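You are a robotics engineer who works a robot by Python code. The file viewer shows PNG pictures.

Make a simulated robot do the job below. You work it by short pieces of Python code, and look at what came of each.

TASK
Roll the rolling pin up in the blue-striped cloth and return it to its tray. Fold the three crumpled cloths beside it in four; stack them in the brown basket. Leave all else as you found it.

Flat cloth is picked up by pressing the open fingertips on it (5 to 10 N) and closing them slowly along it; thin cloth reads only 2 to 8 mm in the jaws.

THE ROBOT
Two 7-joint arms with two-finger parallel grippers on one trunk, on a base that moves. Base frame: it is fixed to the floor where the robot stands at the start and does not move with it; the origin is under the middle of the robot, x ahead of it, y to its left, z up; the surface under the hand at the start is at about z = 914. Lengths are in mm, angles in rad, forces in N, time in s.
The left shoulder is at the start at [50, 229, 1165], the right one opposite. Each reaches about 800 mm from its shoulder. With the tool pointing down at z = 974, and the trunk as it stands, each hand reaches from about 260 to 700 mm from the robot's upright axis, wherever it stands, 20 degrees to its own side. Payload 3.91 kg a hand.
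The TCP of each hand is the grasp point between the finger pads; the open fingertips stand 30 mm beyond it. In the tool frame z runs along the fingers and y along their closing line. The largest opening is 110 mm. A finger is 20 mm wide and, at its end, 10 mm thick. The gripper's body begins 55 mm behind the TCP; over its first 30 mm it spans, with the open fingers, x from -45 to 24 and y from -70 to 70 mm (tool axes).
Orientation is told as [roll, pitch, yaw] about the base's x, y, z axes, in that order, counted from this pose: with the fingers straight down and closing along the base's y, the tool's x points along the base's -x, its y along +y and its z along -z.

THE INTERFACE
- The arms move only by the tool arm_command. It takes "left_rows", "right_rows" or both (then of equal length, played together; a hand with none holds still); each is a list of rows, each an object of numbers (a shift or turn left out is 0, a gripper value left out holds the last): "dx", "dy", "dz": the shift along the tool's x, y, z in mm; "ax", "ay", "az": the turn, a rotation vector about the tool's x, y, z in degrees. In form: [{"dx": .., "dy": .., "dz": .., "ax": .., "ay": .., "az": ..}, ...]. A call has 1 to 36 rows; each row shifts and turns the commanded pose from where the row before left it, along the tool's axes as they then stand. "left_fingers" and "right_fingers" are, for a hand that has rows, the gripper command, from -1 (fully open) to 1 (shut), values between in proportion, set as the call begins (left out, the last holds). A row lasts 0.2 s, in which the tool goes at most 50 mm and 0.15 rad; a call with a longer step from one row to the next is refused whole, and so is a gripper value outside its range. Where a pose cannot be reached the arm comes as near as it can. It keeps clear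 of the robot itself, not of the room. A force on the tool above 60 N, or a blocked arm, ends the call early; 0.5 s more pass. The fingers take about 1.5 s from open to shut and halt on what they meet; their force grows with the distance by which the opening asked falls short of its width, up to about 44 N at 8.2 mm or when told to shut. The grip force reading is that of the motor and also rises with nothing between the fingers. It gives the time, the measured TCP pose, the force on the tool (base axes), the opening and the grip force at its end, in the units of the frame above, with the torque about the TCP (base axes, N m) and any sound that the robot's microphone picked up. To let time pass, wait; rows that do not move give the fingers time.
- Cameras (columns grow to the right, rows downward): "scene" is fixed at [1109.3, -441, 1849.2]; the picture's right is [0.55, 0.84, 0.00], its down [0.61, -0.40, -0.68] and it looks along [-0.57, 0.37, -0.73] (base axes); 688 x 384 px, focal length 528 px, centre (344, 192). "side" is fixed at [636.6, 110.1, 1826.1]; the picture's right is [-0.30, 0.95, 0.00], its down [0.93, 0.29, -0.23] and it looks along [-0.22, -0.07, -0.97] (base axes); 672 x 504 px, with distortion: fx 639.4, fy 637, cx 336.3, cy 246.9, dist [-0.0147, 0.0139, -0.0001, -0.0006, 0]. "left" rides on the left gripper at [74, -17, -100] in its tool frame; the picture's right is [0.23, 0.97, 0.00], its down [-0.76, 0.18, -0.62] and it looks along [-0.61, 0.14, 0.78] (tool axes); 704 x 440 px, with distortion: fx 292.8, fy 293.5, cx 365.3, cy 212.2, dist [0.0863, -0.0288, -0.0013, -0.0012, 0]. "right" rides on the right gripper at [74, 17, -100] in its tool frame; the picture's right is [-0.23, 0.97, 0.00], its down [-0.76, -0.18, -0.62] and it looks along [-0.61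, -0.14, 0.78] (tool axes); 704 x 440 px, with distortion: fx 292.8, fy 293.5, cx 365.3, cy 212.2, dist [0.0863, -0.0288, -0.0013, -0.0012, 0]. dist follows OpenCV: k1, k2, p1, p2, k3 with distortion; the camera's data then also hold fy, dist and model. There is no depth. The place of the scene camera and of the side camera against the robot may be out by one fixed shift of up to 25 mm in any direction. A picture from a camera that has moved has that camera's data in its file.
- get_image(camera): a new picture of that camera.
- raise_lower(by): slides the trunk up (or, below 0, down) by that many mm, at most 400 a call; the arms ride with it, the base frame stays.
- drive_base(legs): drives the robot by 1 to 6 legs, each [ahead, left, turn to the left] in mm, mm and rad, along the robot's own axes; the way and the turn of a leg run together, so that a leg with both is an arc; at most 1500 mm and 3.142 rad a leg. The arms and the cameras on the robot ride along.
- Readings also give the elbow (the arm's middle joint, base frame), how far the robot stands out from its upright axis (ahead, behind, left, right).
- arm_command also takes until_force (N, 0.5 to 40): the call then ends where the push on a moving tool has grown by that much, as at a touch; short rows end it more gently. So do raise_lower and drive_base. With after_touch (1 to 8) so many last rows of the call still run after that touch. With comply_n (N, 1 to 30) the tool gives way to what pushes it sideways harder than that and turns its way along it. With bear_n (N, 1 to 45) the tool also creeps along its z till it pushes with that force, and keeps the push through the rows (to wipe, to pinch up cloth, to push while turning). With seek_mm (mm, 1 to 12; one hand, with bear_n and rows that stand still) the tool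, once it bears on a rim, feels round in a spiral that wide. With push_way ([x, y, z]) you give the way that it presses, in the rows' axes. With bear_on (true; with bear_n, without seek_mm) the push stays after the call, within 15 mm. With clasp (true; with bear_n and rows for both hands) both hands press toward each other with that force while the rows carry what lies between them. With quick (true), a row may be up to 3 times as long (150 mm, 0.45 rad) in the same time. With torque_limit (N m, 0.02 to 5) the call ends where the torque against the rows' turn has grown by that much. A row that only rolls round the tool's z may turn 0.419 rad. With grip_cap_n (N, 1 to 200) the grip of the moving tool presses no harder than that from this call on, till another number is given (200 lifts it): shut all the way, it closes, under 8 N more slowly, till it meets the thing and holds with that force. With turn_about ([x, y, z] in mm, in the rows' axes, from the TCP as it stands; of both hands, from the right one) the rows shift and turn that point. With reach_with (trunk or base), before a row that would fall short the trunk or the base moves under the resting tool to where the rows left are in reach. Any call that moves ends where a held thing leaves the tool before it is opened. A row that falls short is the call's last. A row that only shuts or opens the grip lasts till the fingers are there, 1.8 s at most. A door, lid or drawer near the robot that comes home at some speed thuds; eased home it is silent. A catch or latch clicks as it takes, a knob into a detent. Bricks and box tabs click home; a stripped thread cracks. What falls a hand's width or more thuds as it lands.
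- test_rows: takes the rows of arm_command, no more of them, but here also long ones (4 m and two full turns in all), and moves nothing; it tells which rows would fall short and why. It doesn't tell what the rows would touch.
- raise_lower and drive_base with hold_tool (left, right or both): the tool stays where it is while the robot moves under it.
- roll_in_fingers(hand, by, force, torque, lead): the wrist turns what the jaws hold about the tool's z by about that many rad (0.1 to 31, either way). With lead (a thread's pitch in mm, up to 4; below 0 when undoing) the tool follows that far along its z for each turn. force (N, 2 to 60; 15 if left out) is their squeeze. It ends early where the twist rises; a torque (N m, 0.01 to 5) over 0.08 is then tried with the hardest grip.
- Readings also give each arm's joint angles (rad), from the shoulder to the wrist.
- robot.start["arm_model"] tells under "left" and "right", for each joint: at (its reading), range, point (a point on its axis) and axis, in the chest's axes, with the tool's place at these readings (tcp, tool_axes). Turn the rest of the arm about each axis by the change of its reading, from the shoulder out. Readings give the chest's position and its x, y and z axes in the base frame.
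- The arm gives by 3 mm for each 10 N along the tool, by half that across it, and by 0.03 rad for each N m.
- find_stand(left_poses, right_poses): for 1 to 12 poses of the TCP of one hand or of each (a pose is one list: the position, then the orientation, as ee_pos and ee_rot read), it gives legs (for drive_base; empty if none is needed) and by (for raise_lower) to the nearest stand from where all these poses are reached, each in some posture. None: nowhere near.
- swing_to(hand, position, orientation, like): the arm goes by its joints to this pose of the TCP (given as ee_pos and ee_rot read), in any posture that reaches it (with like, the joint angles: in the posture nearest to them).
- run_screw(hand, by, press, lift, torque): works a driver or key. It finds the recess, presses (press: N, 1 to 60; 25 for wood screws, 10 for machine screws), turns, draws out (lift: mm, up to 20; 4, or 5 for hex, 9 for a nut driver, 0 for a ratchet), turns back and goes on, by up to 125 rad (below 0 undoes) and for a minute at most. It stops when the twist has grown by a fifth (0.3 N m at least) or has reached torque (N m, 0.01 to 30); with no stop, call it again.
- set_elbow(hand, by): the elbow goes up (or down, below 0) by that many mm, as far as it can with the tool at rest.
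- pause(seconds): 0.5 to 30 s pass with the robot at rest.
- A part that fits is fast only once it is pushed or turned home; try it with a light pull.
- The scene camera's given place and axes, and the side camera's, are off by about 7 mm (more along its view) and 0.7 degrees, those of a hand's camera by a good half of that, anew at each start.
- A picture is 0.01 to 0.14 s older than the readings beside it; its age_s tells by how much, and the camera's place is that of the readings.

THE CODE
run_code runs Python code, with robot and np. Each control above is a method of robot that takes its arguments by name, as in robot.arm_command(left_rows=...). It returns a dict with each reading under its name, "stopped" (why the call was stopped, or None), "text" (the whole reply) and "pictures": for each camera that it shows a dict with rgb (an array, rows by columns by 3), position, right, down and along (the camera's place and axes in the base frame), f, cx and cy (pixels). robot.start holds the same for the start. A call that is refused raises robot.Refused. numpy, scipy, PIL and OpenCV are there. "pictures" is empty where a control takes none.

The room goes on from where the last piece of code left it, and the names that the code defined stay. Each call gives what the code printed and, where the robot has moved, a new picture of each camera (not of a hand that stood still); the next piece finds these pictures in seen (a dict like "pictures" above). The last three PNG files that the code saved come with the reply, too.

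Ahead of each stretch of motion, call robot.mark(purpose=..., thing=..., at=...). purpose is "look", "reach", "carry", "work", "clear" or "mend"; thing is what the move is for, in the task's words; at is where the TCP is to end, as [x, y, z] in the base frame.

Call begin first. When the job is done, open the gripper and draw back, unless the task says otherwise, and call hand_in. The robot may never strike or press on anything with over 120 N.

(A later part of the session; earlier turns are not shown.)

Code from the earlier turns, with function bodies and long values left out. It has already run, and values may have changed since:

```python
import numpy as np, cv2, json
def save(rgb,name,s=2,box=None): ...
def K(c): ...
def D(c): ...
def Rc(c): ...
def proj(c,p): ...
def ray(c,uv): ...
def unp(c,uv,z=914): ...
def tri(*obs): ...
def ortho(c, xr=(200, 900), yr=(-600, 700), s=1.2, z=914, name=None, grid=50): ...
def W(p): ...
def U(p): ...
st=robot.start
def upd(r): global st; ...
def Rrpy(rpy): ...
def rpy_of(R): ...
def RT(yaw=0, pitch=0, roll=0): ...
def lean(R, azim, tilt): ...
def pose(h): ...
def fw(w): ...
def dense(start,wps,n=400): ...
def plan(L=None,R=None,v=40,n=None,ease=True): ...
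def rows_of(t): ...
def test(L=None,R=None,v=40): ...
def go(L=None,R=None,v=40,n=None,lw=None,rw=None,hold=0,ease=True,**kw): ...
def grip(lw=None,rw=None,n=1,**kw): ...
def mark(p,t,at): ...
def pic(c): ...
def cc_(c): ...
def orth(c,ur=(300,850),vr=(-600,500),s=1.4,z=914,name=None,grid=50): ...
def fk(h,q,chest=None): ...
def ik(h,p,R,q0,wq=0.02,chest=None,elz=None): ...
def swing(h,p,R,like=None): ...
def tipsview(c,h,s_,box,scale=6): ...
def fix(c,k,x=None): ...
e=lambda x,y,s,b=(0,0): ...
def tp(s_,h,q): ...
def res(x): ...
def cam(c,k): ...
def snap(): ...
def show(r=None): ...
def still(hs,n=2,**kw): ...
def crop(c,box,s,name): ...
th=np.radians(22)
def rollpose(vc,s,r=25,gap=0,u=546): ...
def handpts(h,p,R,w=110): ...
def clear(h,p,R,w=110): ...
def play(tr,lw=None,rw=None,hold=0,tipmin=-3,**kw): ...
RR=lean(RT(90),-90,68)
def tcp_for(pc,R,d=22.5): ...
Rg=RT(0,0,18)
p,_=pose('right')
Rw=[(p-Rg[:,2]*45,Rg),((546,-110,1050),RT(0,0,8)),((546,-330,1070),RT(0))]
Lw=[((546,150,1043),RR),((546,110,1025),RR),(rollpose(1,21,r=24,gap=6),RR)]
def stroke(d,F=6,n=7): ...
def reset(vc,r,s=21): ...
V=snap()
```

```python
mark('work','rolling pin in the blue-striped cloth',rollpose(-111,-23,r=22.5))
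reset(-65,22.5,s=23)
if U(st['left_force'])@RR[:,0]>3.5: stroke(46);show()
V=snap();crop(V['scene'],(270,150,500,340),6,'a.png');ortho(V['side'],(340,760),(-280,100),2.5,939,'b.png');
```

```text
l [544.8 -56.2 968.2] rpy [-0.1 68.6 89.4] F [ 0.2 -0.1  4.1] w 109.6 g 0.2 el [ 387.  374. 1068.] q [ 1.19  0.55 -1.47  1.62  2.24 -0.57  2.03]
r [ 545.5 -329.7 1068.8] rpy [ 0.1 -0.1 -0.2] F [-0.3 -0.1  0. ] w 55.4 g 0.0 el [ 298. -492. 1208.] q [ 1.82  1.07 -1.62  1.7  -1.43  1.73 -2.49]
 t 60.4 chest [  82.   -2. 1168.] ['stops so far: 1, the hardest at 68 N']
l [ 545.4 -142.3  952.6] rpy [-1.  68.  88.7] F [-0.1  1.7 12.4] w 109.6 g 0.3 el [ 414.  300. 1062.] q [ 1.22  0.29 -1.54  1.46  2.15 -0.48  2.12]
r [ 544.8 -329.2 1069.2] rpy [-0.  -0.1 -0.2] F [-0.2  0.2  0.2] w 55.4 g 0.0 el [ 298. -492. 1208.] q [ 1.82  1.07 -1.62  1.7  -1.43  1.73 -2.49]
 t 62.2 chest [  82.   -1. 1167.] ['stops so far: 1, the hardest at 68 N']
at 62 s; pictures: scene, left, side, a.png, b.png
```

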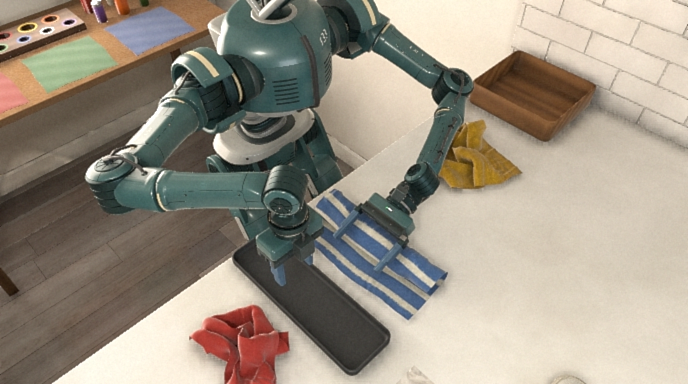

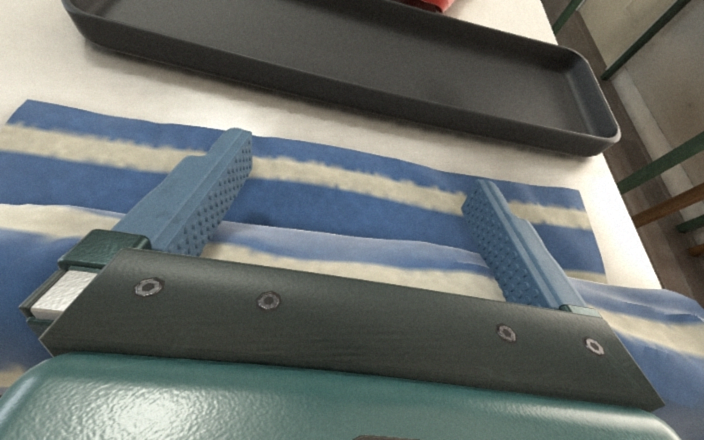

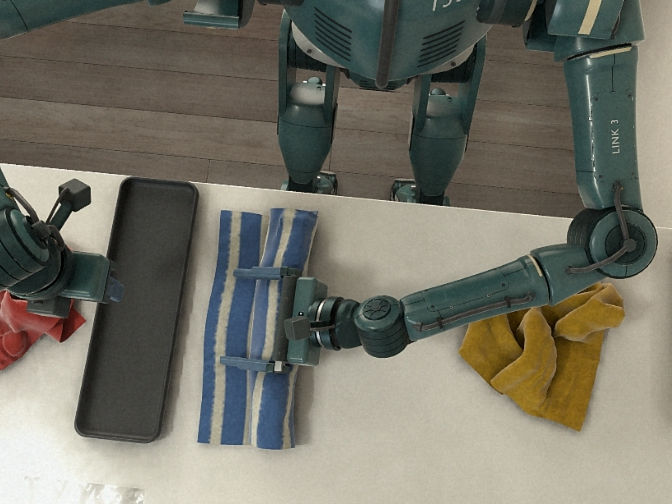

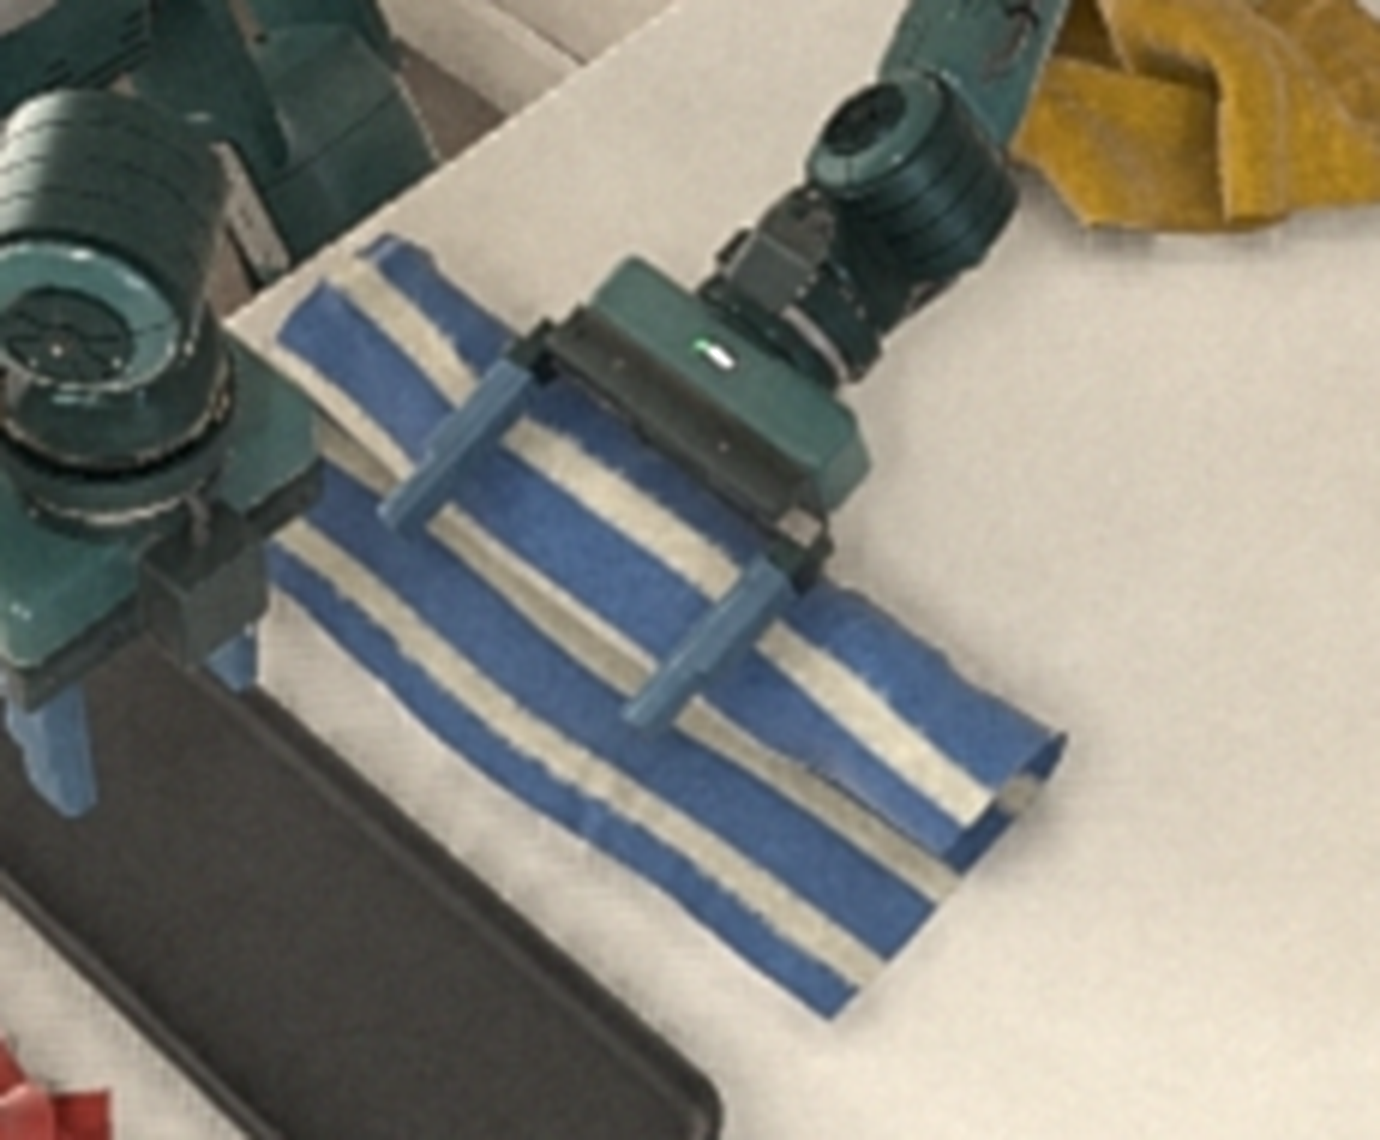

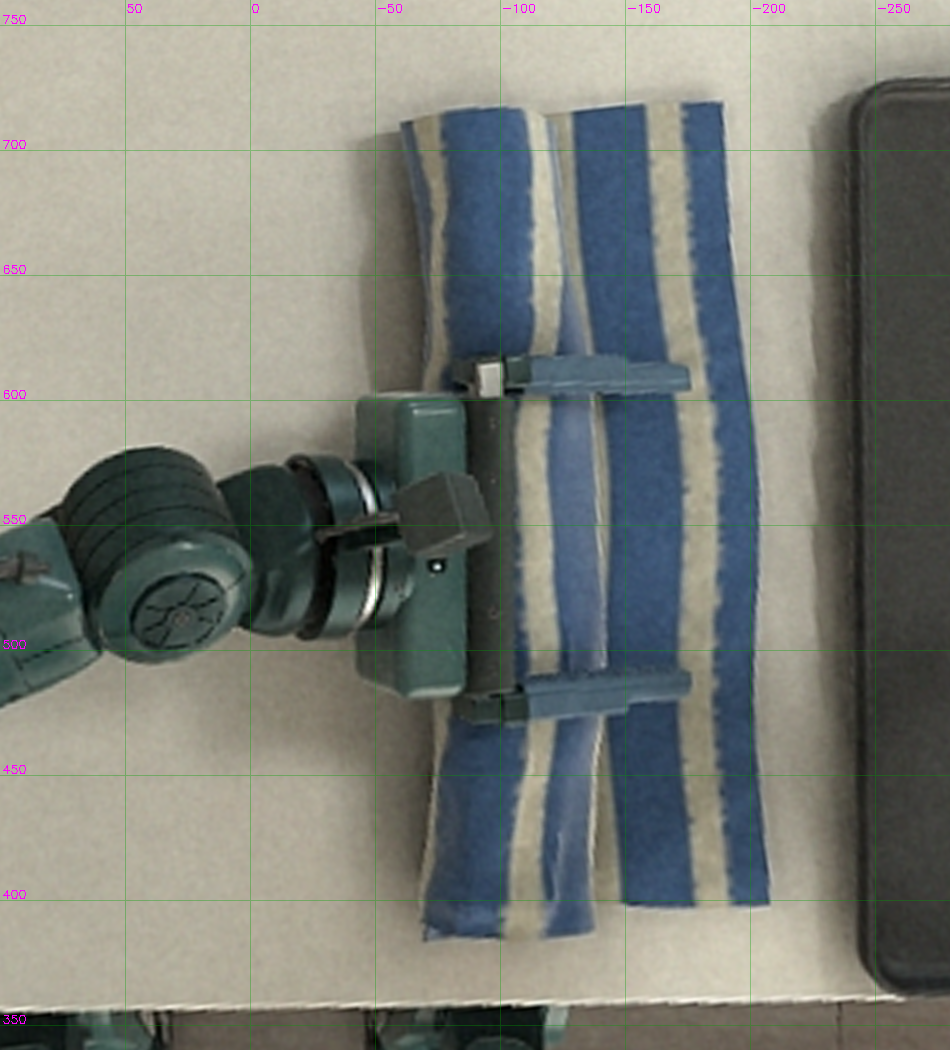

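```python
def stroke(d,F=7,n=7,kx=0.88):
    w=np.ones(n);w[0]=w[-1]=0.5;w/=w.sum()
    rows=[{'dx':float(kx*d*np.sin(th)*k),'dz':float(d*(1+np.cos(th))*k)} for k in w]
    return upd(robot.arm_command(left_rows=rows,bear_n=F,push_way=[-1,0,0]))
mark('work','rolling pin in the blue-striped cloth',rollpose(-143,-23,r=23))
reset(-99,22,s=23)
if U(st['left_force'])@RR[:,0]>3.5: stroke(46);show()
V=snap();crop(V['scene'],(270,150,500,340),6,'a.png');ortho(V['side'],(340,760),(-280,100),2.5,939,'b.png');
```

```text
l [545.4 -91.5 971.8] rpy [-0.5 68.9 89.4] F [-0.2 -0.8  6. ] w 109.6 g 0.0 el [ 400.  347. 1067.] q [ 1.21  0.45 -1.49  1.59  2.17 -0.53  2.11]
r [ 545.2 -329.8 1068.8] rpy [ 0.1  0.  -0.2] F [0.3 0.3 0. ] w 55.4 g 0.1 el [ 298. -492. 1208.] q [ 1.82  1.07 -1.62  1.7  -1.43  1.73 -2.49]
 t 64.1 chest [  82.   -2. 1167.] ['stops so far: 1, the hardest at 68 N']
l [ 545.5 -178.4  954.2] rpy [-1.3 68.3 88.7] F [-0.6 -1.6 12.1] w 109.6 g 0.1 el [ 420.  268. 1060.] q [ 1.21  0.19 -1.54  1.38  2.1  -0.46  2.17]
r [ 544.8 -329.5 1069.1] rpy [-0.  -0.1 -0.2] F [-0.1  0.   0.1] w 55.4 g 0.0 el [ 298. -492. 1208.] q [ 1.82  1.07 -1.62  1.7  -1.43  1.73 -2.49]
 t 66.0 chest [  82.   -2. 1167.] ['stops so far: 1, the hardest at 68 N']
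at 66 s; pictures: scene, left, side, a.png, b.png
```

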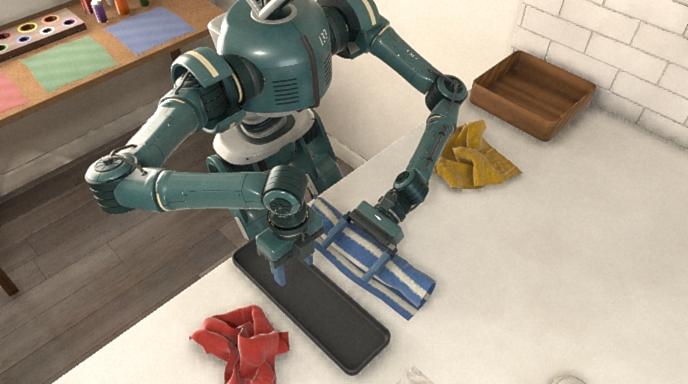

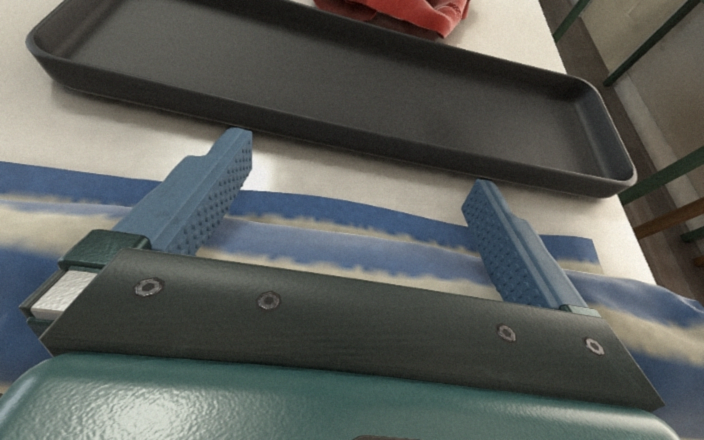

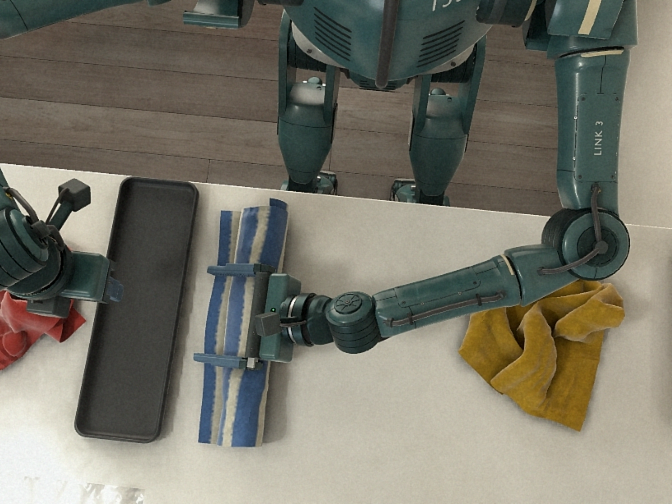

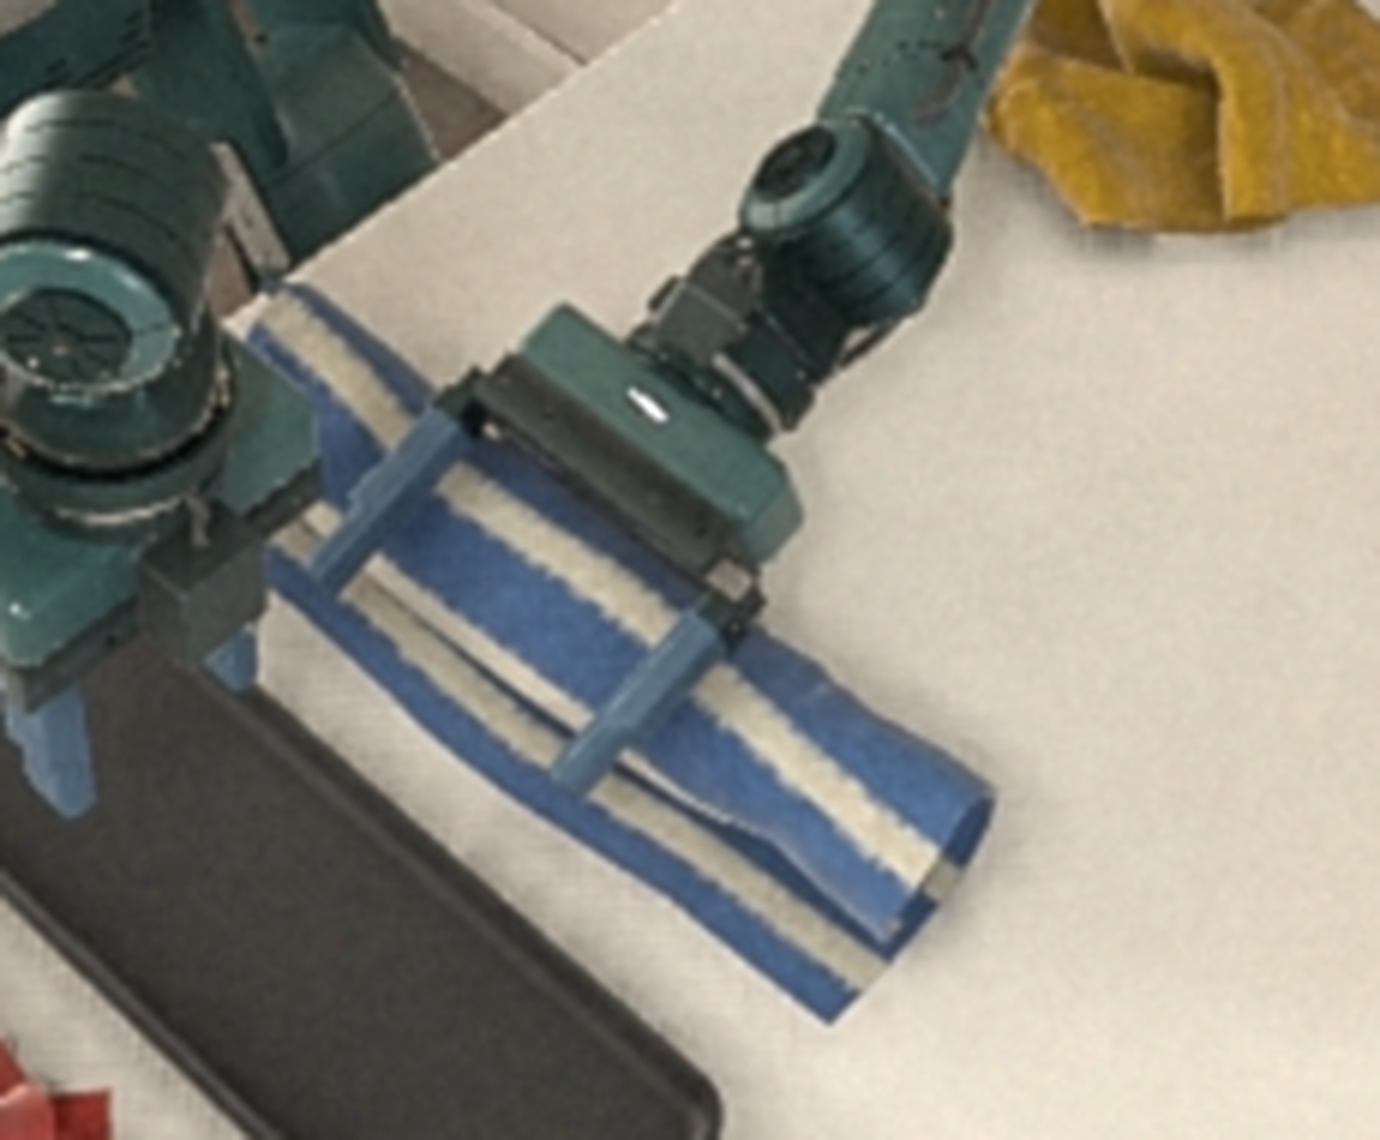

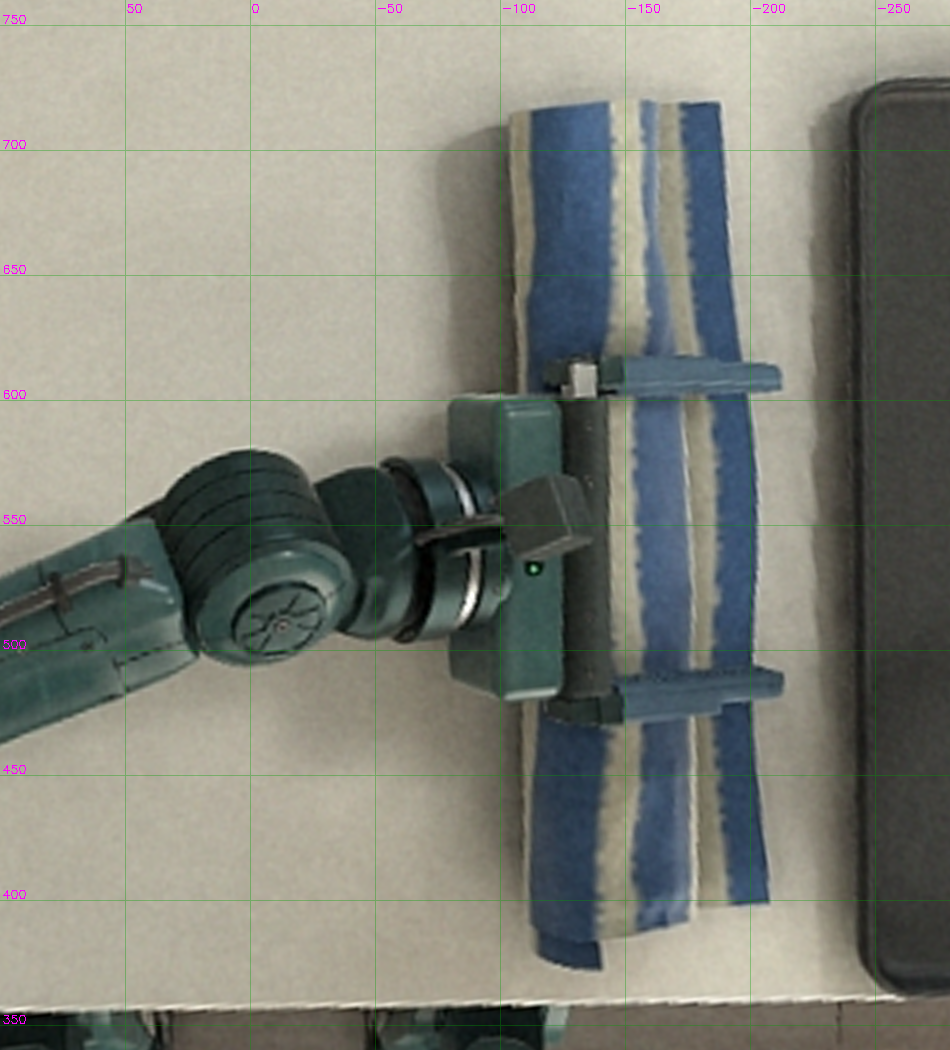

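```python
crop(V['left'],(0,0,704,260),2.4,'c.png')
# rim height: intersect left-camera rays on the near rim with the rim's v from the side camera
for z in(928,932,936,940):
    a=unp(V['left'],[(100,73),(300,118),(500,162)],z);b=unp(V['side'],[(186,262),(176,330),(166,400)],z)
    print(z,a[:,:2].round().tolist(),b[:,:2].round().tolist())
th=np.radians(14);RR=lean(RT(90),-90,76)
print(rollpose(-136,23,r=23),np.round(clear('left',rollpose(-200,-36,r=22),RR)))
test(L=[(rollpose(-136,23,r=23,gap=6),RR),(rollpose(-200,-36,r=22),RR)])
```

```text
928 [[688.0, -247.0], [586.0, -248.0], [458.0, -246.0]] [[478.0, -247.0], [576.0, -244.0], [671.0, -242.0]]
932 [[684.0, -243.0], [586.0, -244.0], [461.0, -243.0]] [[479.0, -246.0], [576.0, -243.0], [671.0, -241.0]]
936 [[680.0, -239.0], [585.0, -240.0], [464.0, -239.0]] [[480.0, -245.0], [576.0, -242.0], [671.0, -240.0]]
940 [[677.0, -235.0], [584.0, -236.0], [468.0, -235.0]] [[480.0, -244.0], [576.0, -241.0], [671.0, -239.0]]
[ 546.         -121.66662085  975.08396257] [ 27.  14. 119.  35.]
every row is in reach
at 66 s; pictures: scene, side, c.png
```

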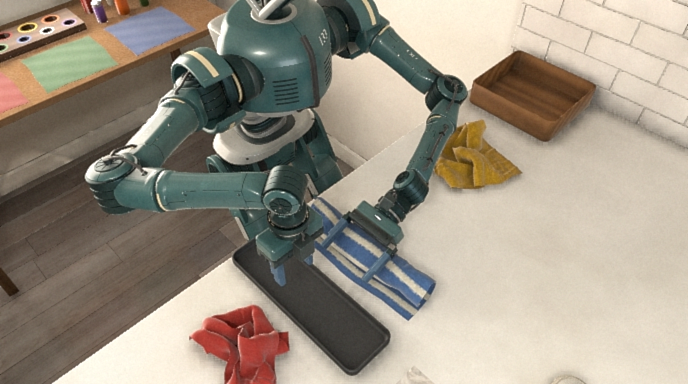

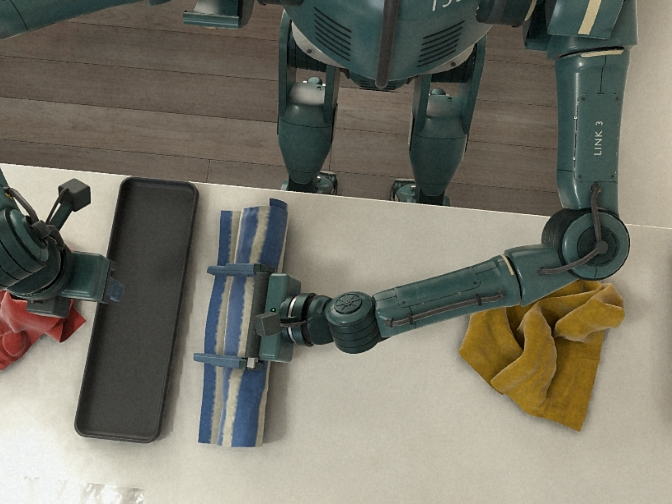

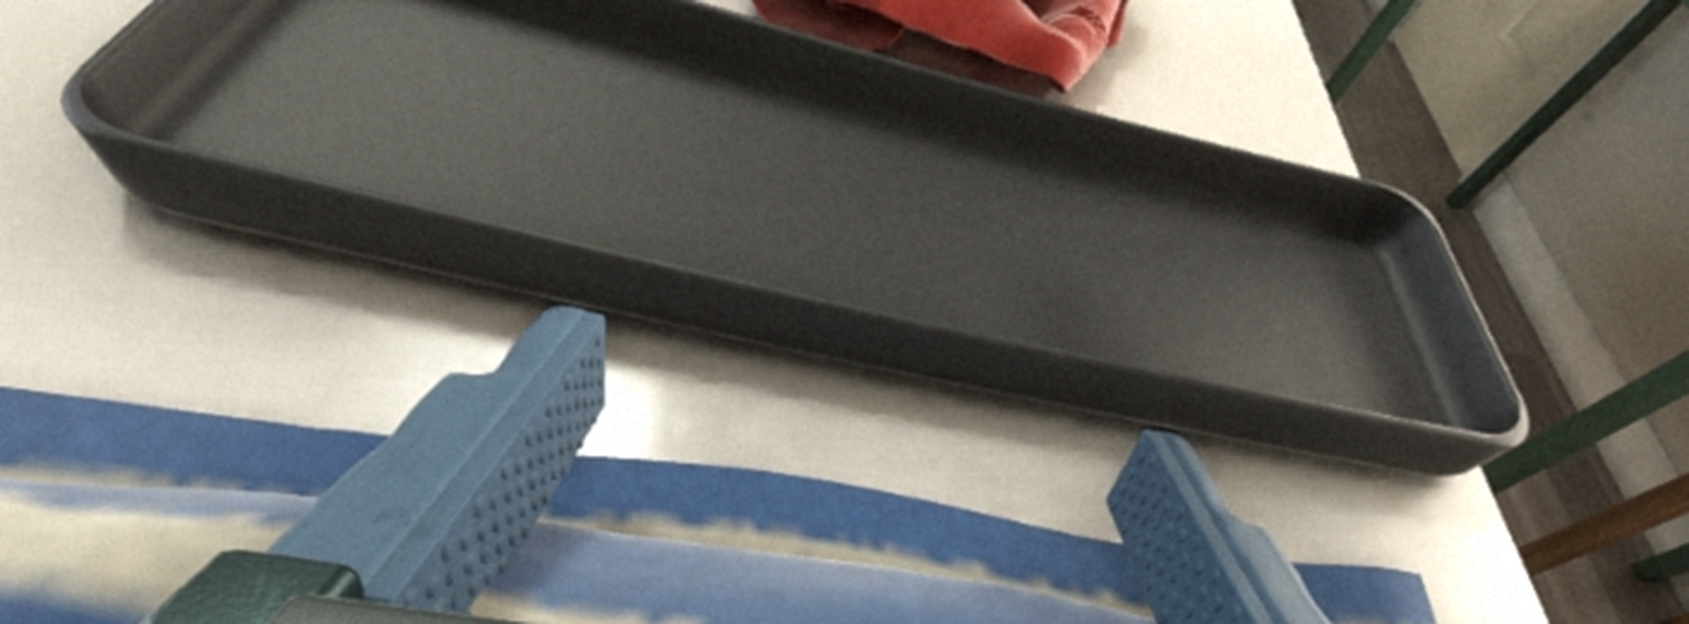

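```python
def reset(vc,r,s=21):
    p,R=pose('left')
    go(L=[(p+R[:,0]*8-R[:,2]*8,R),(rollpose(vc,s-6,r=r,gap=7),RR),(rollpose(vc,s,r=r,gap=0.5),RR)],v=24)
    for i in range(3):
        still(('left',),2,bear_n=6,push_way=[-1,0,0])
        if U(st['left_force'])@RR[:,0]>3.5: break
    show()
mark('work','rolling pin in the blue-striped cloth',rollpose(-176,-23,r=23))
reset(-136,23,s=22)
if U(st['left_force'])@RR[:,0]>3.5: stroke(43);show()
V=snap();crop(V['scene'],(270,150,500,340),6,'a.png');ortho(V['side'],(340,760),(-380,0),2.5,939,'b.png');
```

```text
l [ 546.1 -121.9  970.7] rpy [ 1.8 76.4 92. ] F [ 0.2 -0.   5.6] w 109.6 g 0.1 el [ 391.  321. 1026.] q [ 1.06  0.36 -1.35  1.51  2.19 -0.53  1.99]
r [ 545.4 -329.6 1068.8] rpy [ 0.1  0.  -0.2] F [-0.1 -0.1 -0.1] w 55.4 g 0.0 el [ 298. -492. 1208.] q [ 1.82  1.07 -1.62  1.7  -1.43  1.73 -2.49]
 t 68.2 chest [  83.   -2. 1167.] ['stops so far: 1, the hardest at 68 N']
l [ 545.7 -206.8  961.6] rpy [-1.8 76.1 88.4] F [-0.6 -0.2 11.5] w 109.5 g 0.1 el [ 405.  244. 1023.] q [ 1.08  0.11 -1.39  1.3   2.13 -0.47  2.01]
r [ 544.9 -329.5 1069. ] rpy [-0.  -0.1 -0.2] F [-0.2 -0.1 -0.2] w 55.4 g 0.0 el [ 298. -492. 1208.] q [ 1.82  1.07 -1.62  1.7  -1.43  1.73 -2.49]
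 t 70.0 chest [  82.   -2. 1167.] ['stops so far: 1, the hardest at 68 N']
at 70 s; pictures: scene, left, side, a.png, b.png
```

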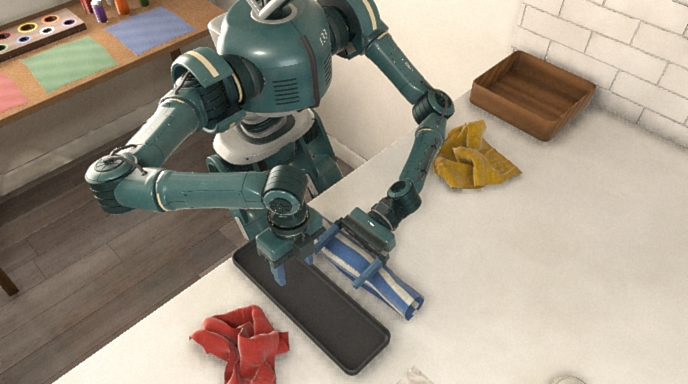

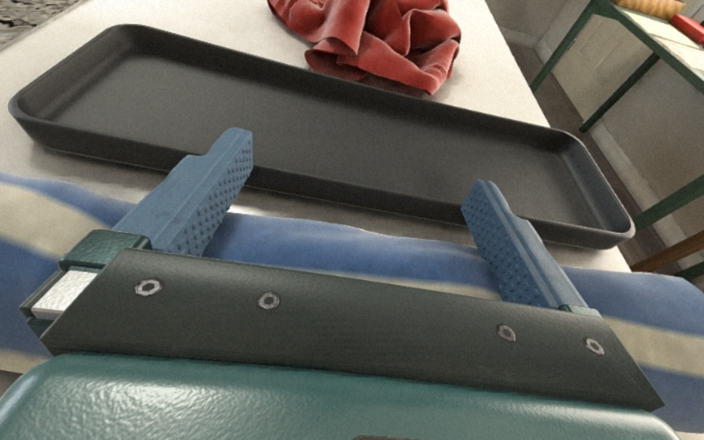

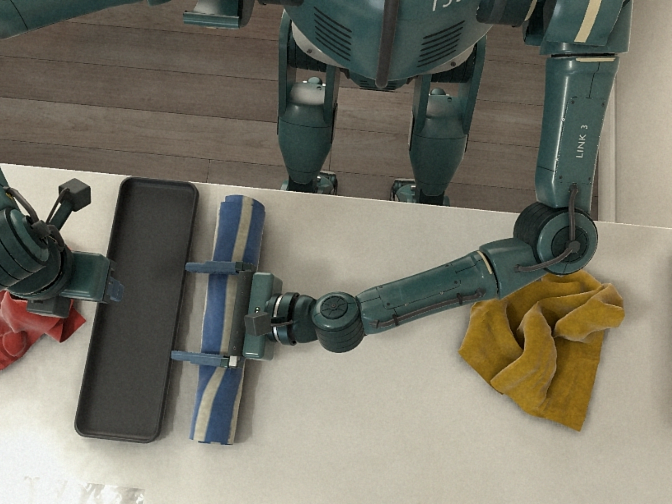

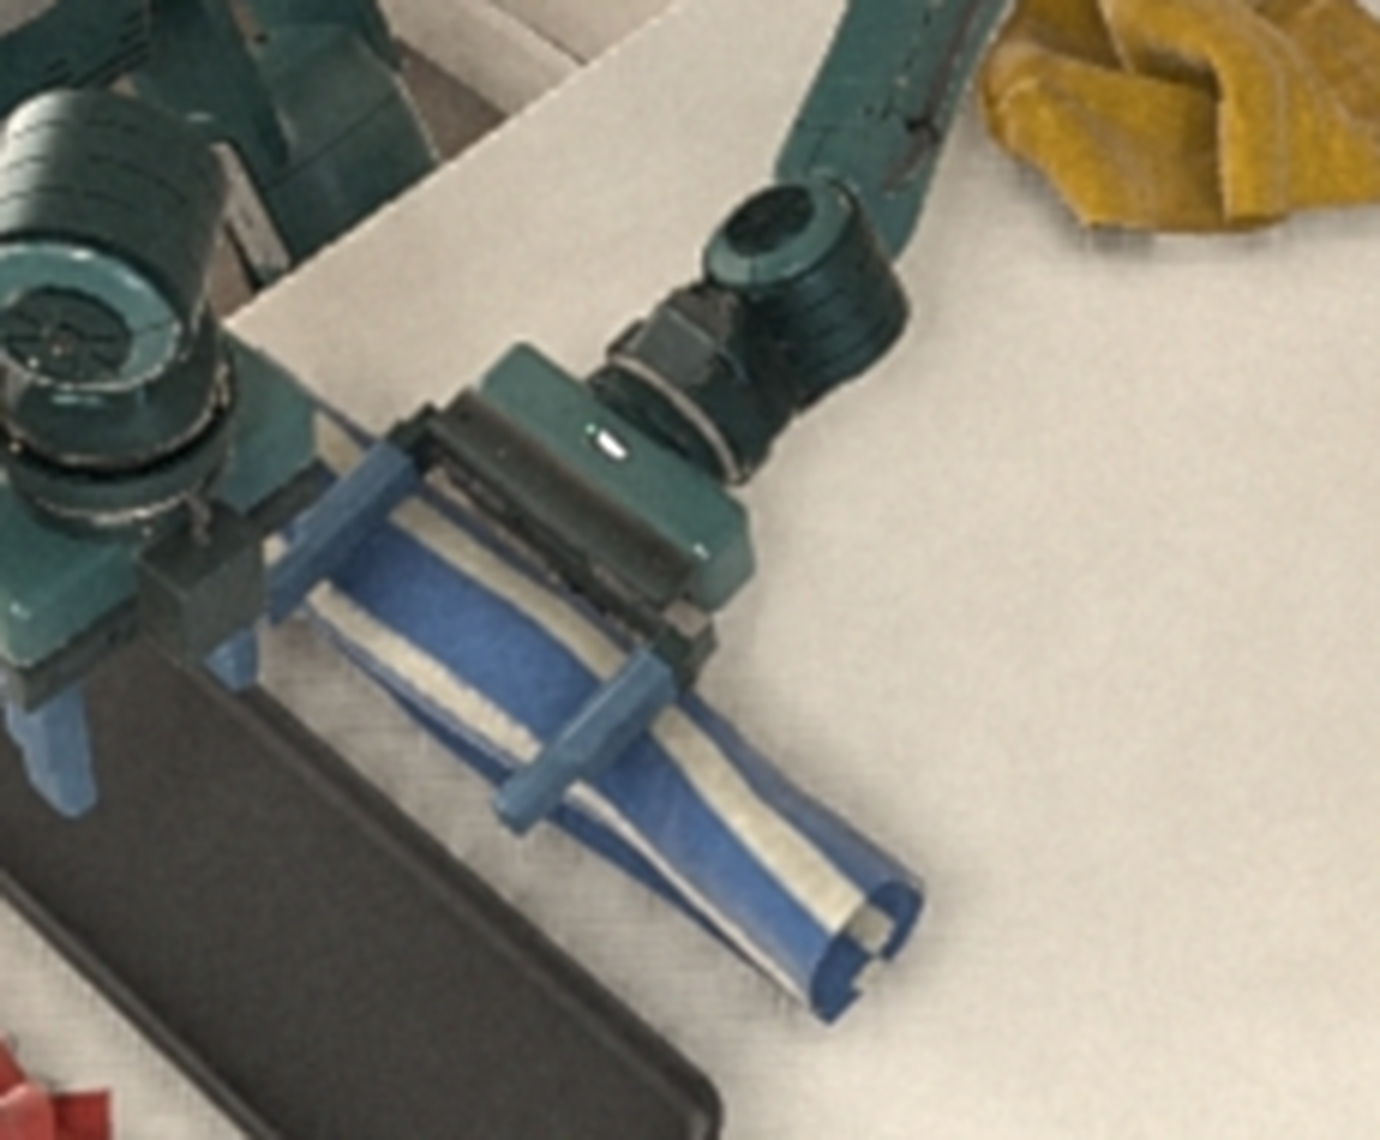

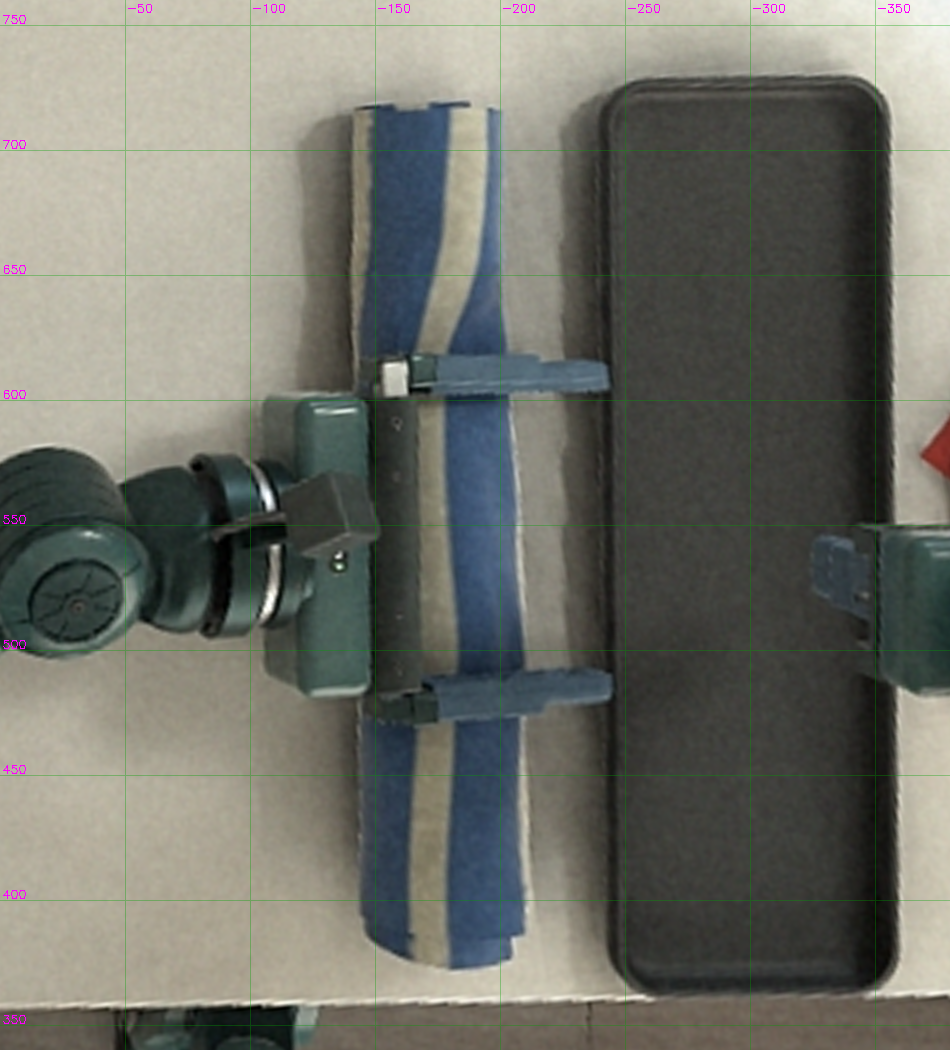

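```python
p,R=pose('left')
mark('reach','rolling pin in the blue-striped cloth',(546,-171,1015))
Lw=[(p+R[:,0]*14-R[:,2]*6,R),((546,-100,1030),lean(RT(80),-90,62)),((550,90,1090),lean(RT(50),-90,30)),((560,300,1110),RT(20))]
pr,_=pose('right')
Rw=[(pr,RT(0)),((546,-315,1068),RT(0)),((546,-220,1055),RT(0)),((546,-171,1015),RT(0))]
go(L=Lw,R=Rw,v=46,rw=84,lw=44);show()
V=snap();ortho(V['right'],(440,700),(-320,-20),4,939,'a.png');ortho(V['side'],(340,760),(-380,0),2.5,939,'b.png');
```

```text
l [ 563.1  301.5 1103.2] rpy [ 0.4  1.8 20.1] F [-0.2 -0.2  0.2] w 45.5 g 0.1 el [ 324.  464. 1226.] q [ 1.87  0.92 -1.59  1.56  1.77 -1.81  1.01]
r [ 545.5 -171.1 1014.6] rpy [0.  0.  0.3] F [-0.2 -0.1 -0.1] w 84.4 g 0.1 el [ 378. -421. 1203.] q [ 1.73  0.73 -1.66  1.77 -1.45  1.57 -2.1 ]
 t 73.8 chest [  83.   -2. 1167.] ['stops so far: 1, the hardest at 68 N']
at 74 s; pictures: scene, right, left, side, a.png, b.png
```

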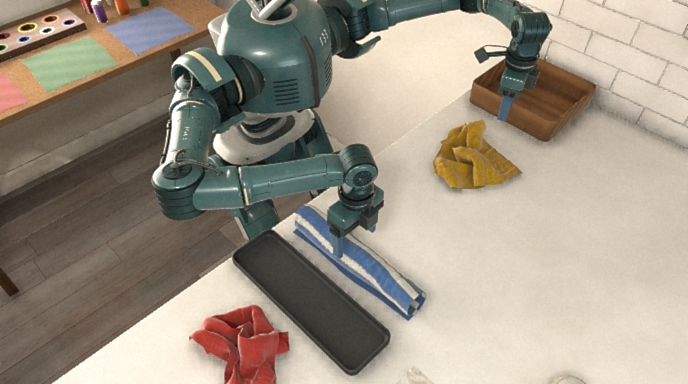

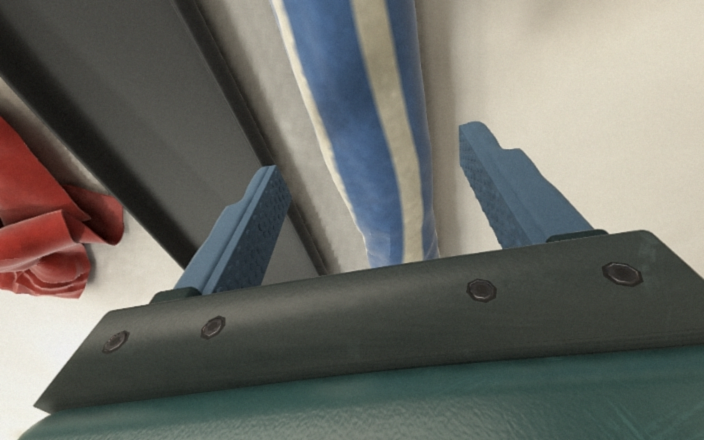

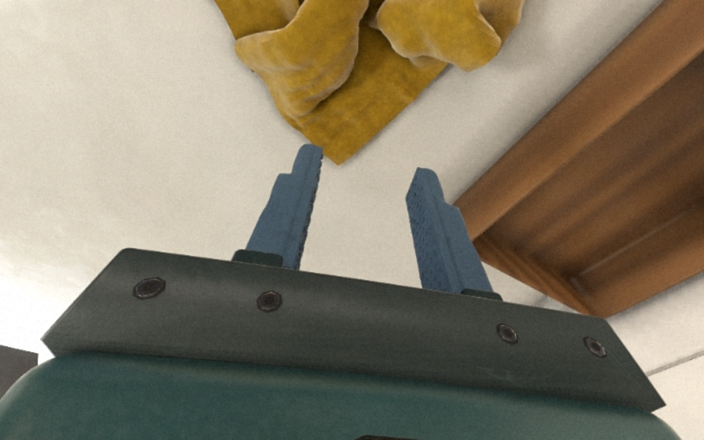

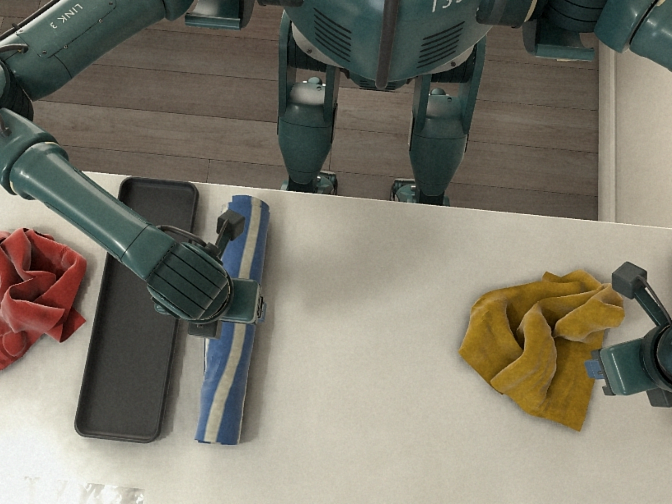

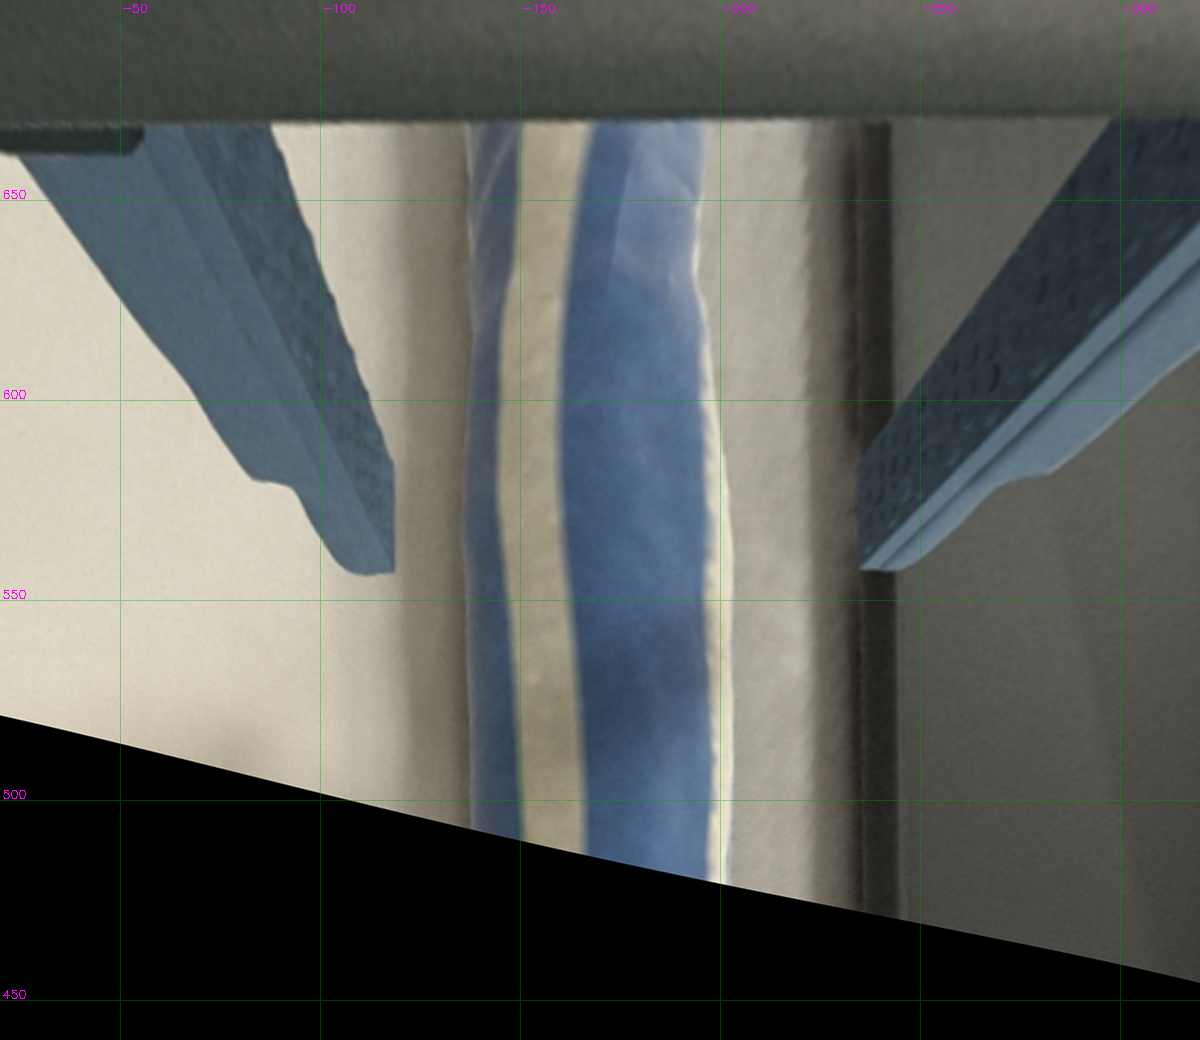

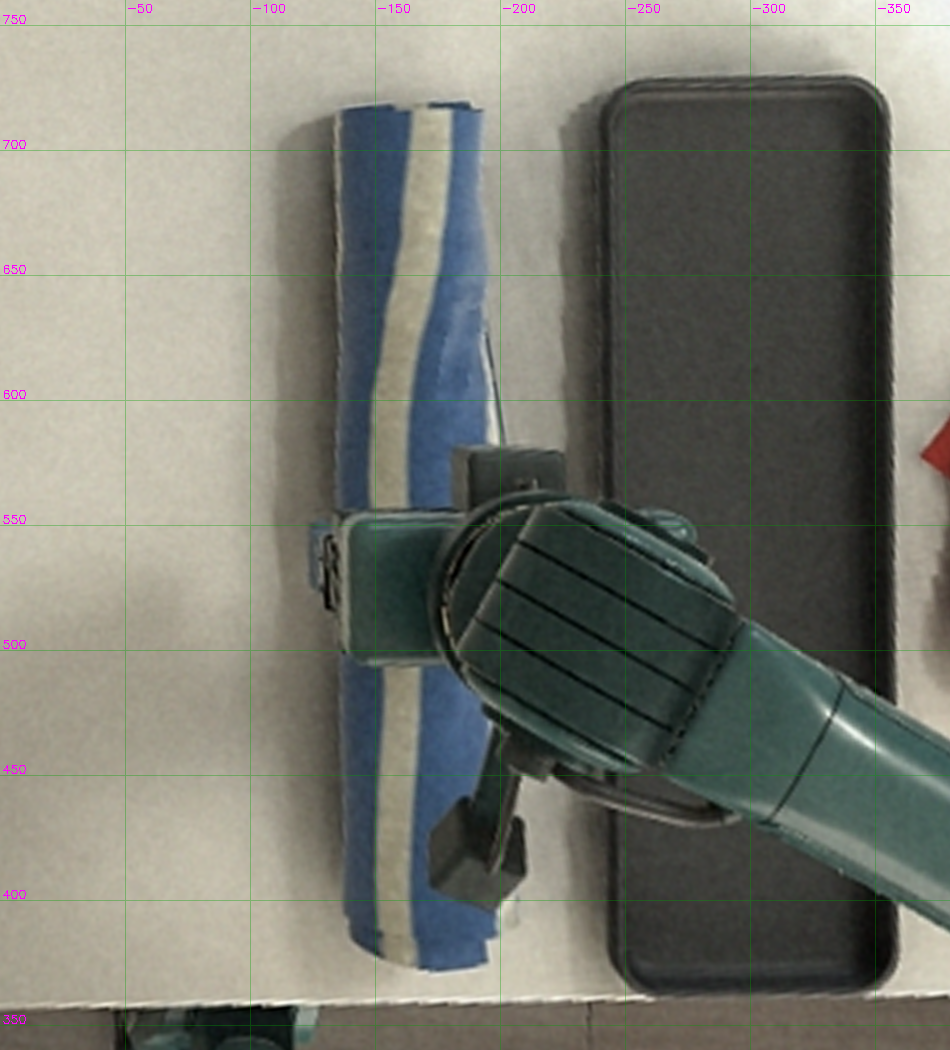

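```python
Rg=RT(0,0,-10)
mark('reach','rolling pin in the blue-striped cloth',tcp_for((546,-166,939),Rg,21))
go(R=[(tcp_for((546,-167,965),RT(0,0,-7),21),RT(0,0,-7)),(tcp_for((546,-166,939),Rg,21),Rg)],v=22)
grip(rw=0);show()
mark('carry','rolling pin in the blue-striped cloth',(546,-345,1020))
go(R=[(tcp_for((546,-172,975),Rg,21),Rg),(tcp_for((546,-230,1012),RT(0,0,0),21),RT(0,0,0)),(tcp_for((546,-320,1012),RT(0,0,10),21),RT(0,0,10)),(tcp_for((546,-345,1002),RT(0,0,12),21),RT(0,0,12))],v=26);show()
V=snap();crop(V['scene'],(200,150,460,384),5,'a.png');ortho(V['side'],(340,760),(-480,-100),2.5,939,'b.png');
```

```text
l [ 562.9  300.6 1103. ] rpy [ 0.4  1.8 20.2] F [ 0.  -0.4  0.1] w 45.5 g 0.0 el [ 325.  463. 1226.] q [ 1.87  0.92 -1.59  1.56  1.77 -1.81  1.01]
r [ 546.4 -162.7  960.1] rpy [-10.    0.2  -0.2] F [-0.1 -0.3 -0.1] w 45.0 g 44.0 el [ 401. -389. 1189.] q [ 1.67  0.61 -1.76  1.74 -1.59  1.59 -2.01]
 t 76.6 chest [  83.   -2. 1167.] ['stops so far: 1, the hardest at 68 N']
l [ 563.4  300.5 1102.7] rpy [ 0.4  1.8 20.2] F [-0.2 -0.3 -0.2] w 45.5 g 0.1 el [ 325.  463. 1226.] q [ 1.86  0.92 -1.59  1.56  1.77 -1.81  1.01]
r [ 546.  -349.  1021.7] rpy [11.9  0.1 -0.1] F [-0.  -0.1 -3.2] w 45.2 g 43.7 el [ 272. -509. 1182.] q [ 1.68  1.18 -1.59  1.66 -1.34  1.56 -2.65]
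 t 79.3 chest [  83.   -2. 1167.] ['stops so far: 1, the hardest at 68 N']
at 80 s; pictures: scene, right, side, a.png, b.png
```

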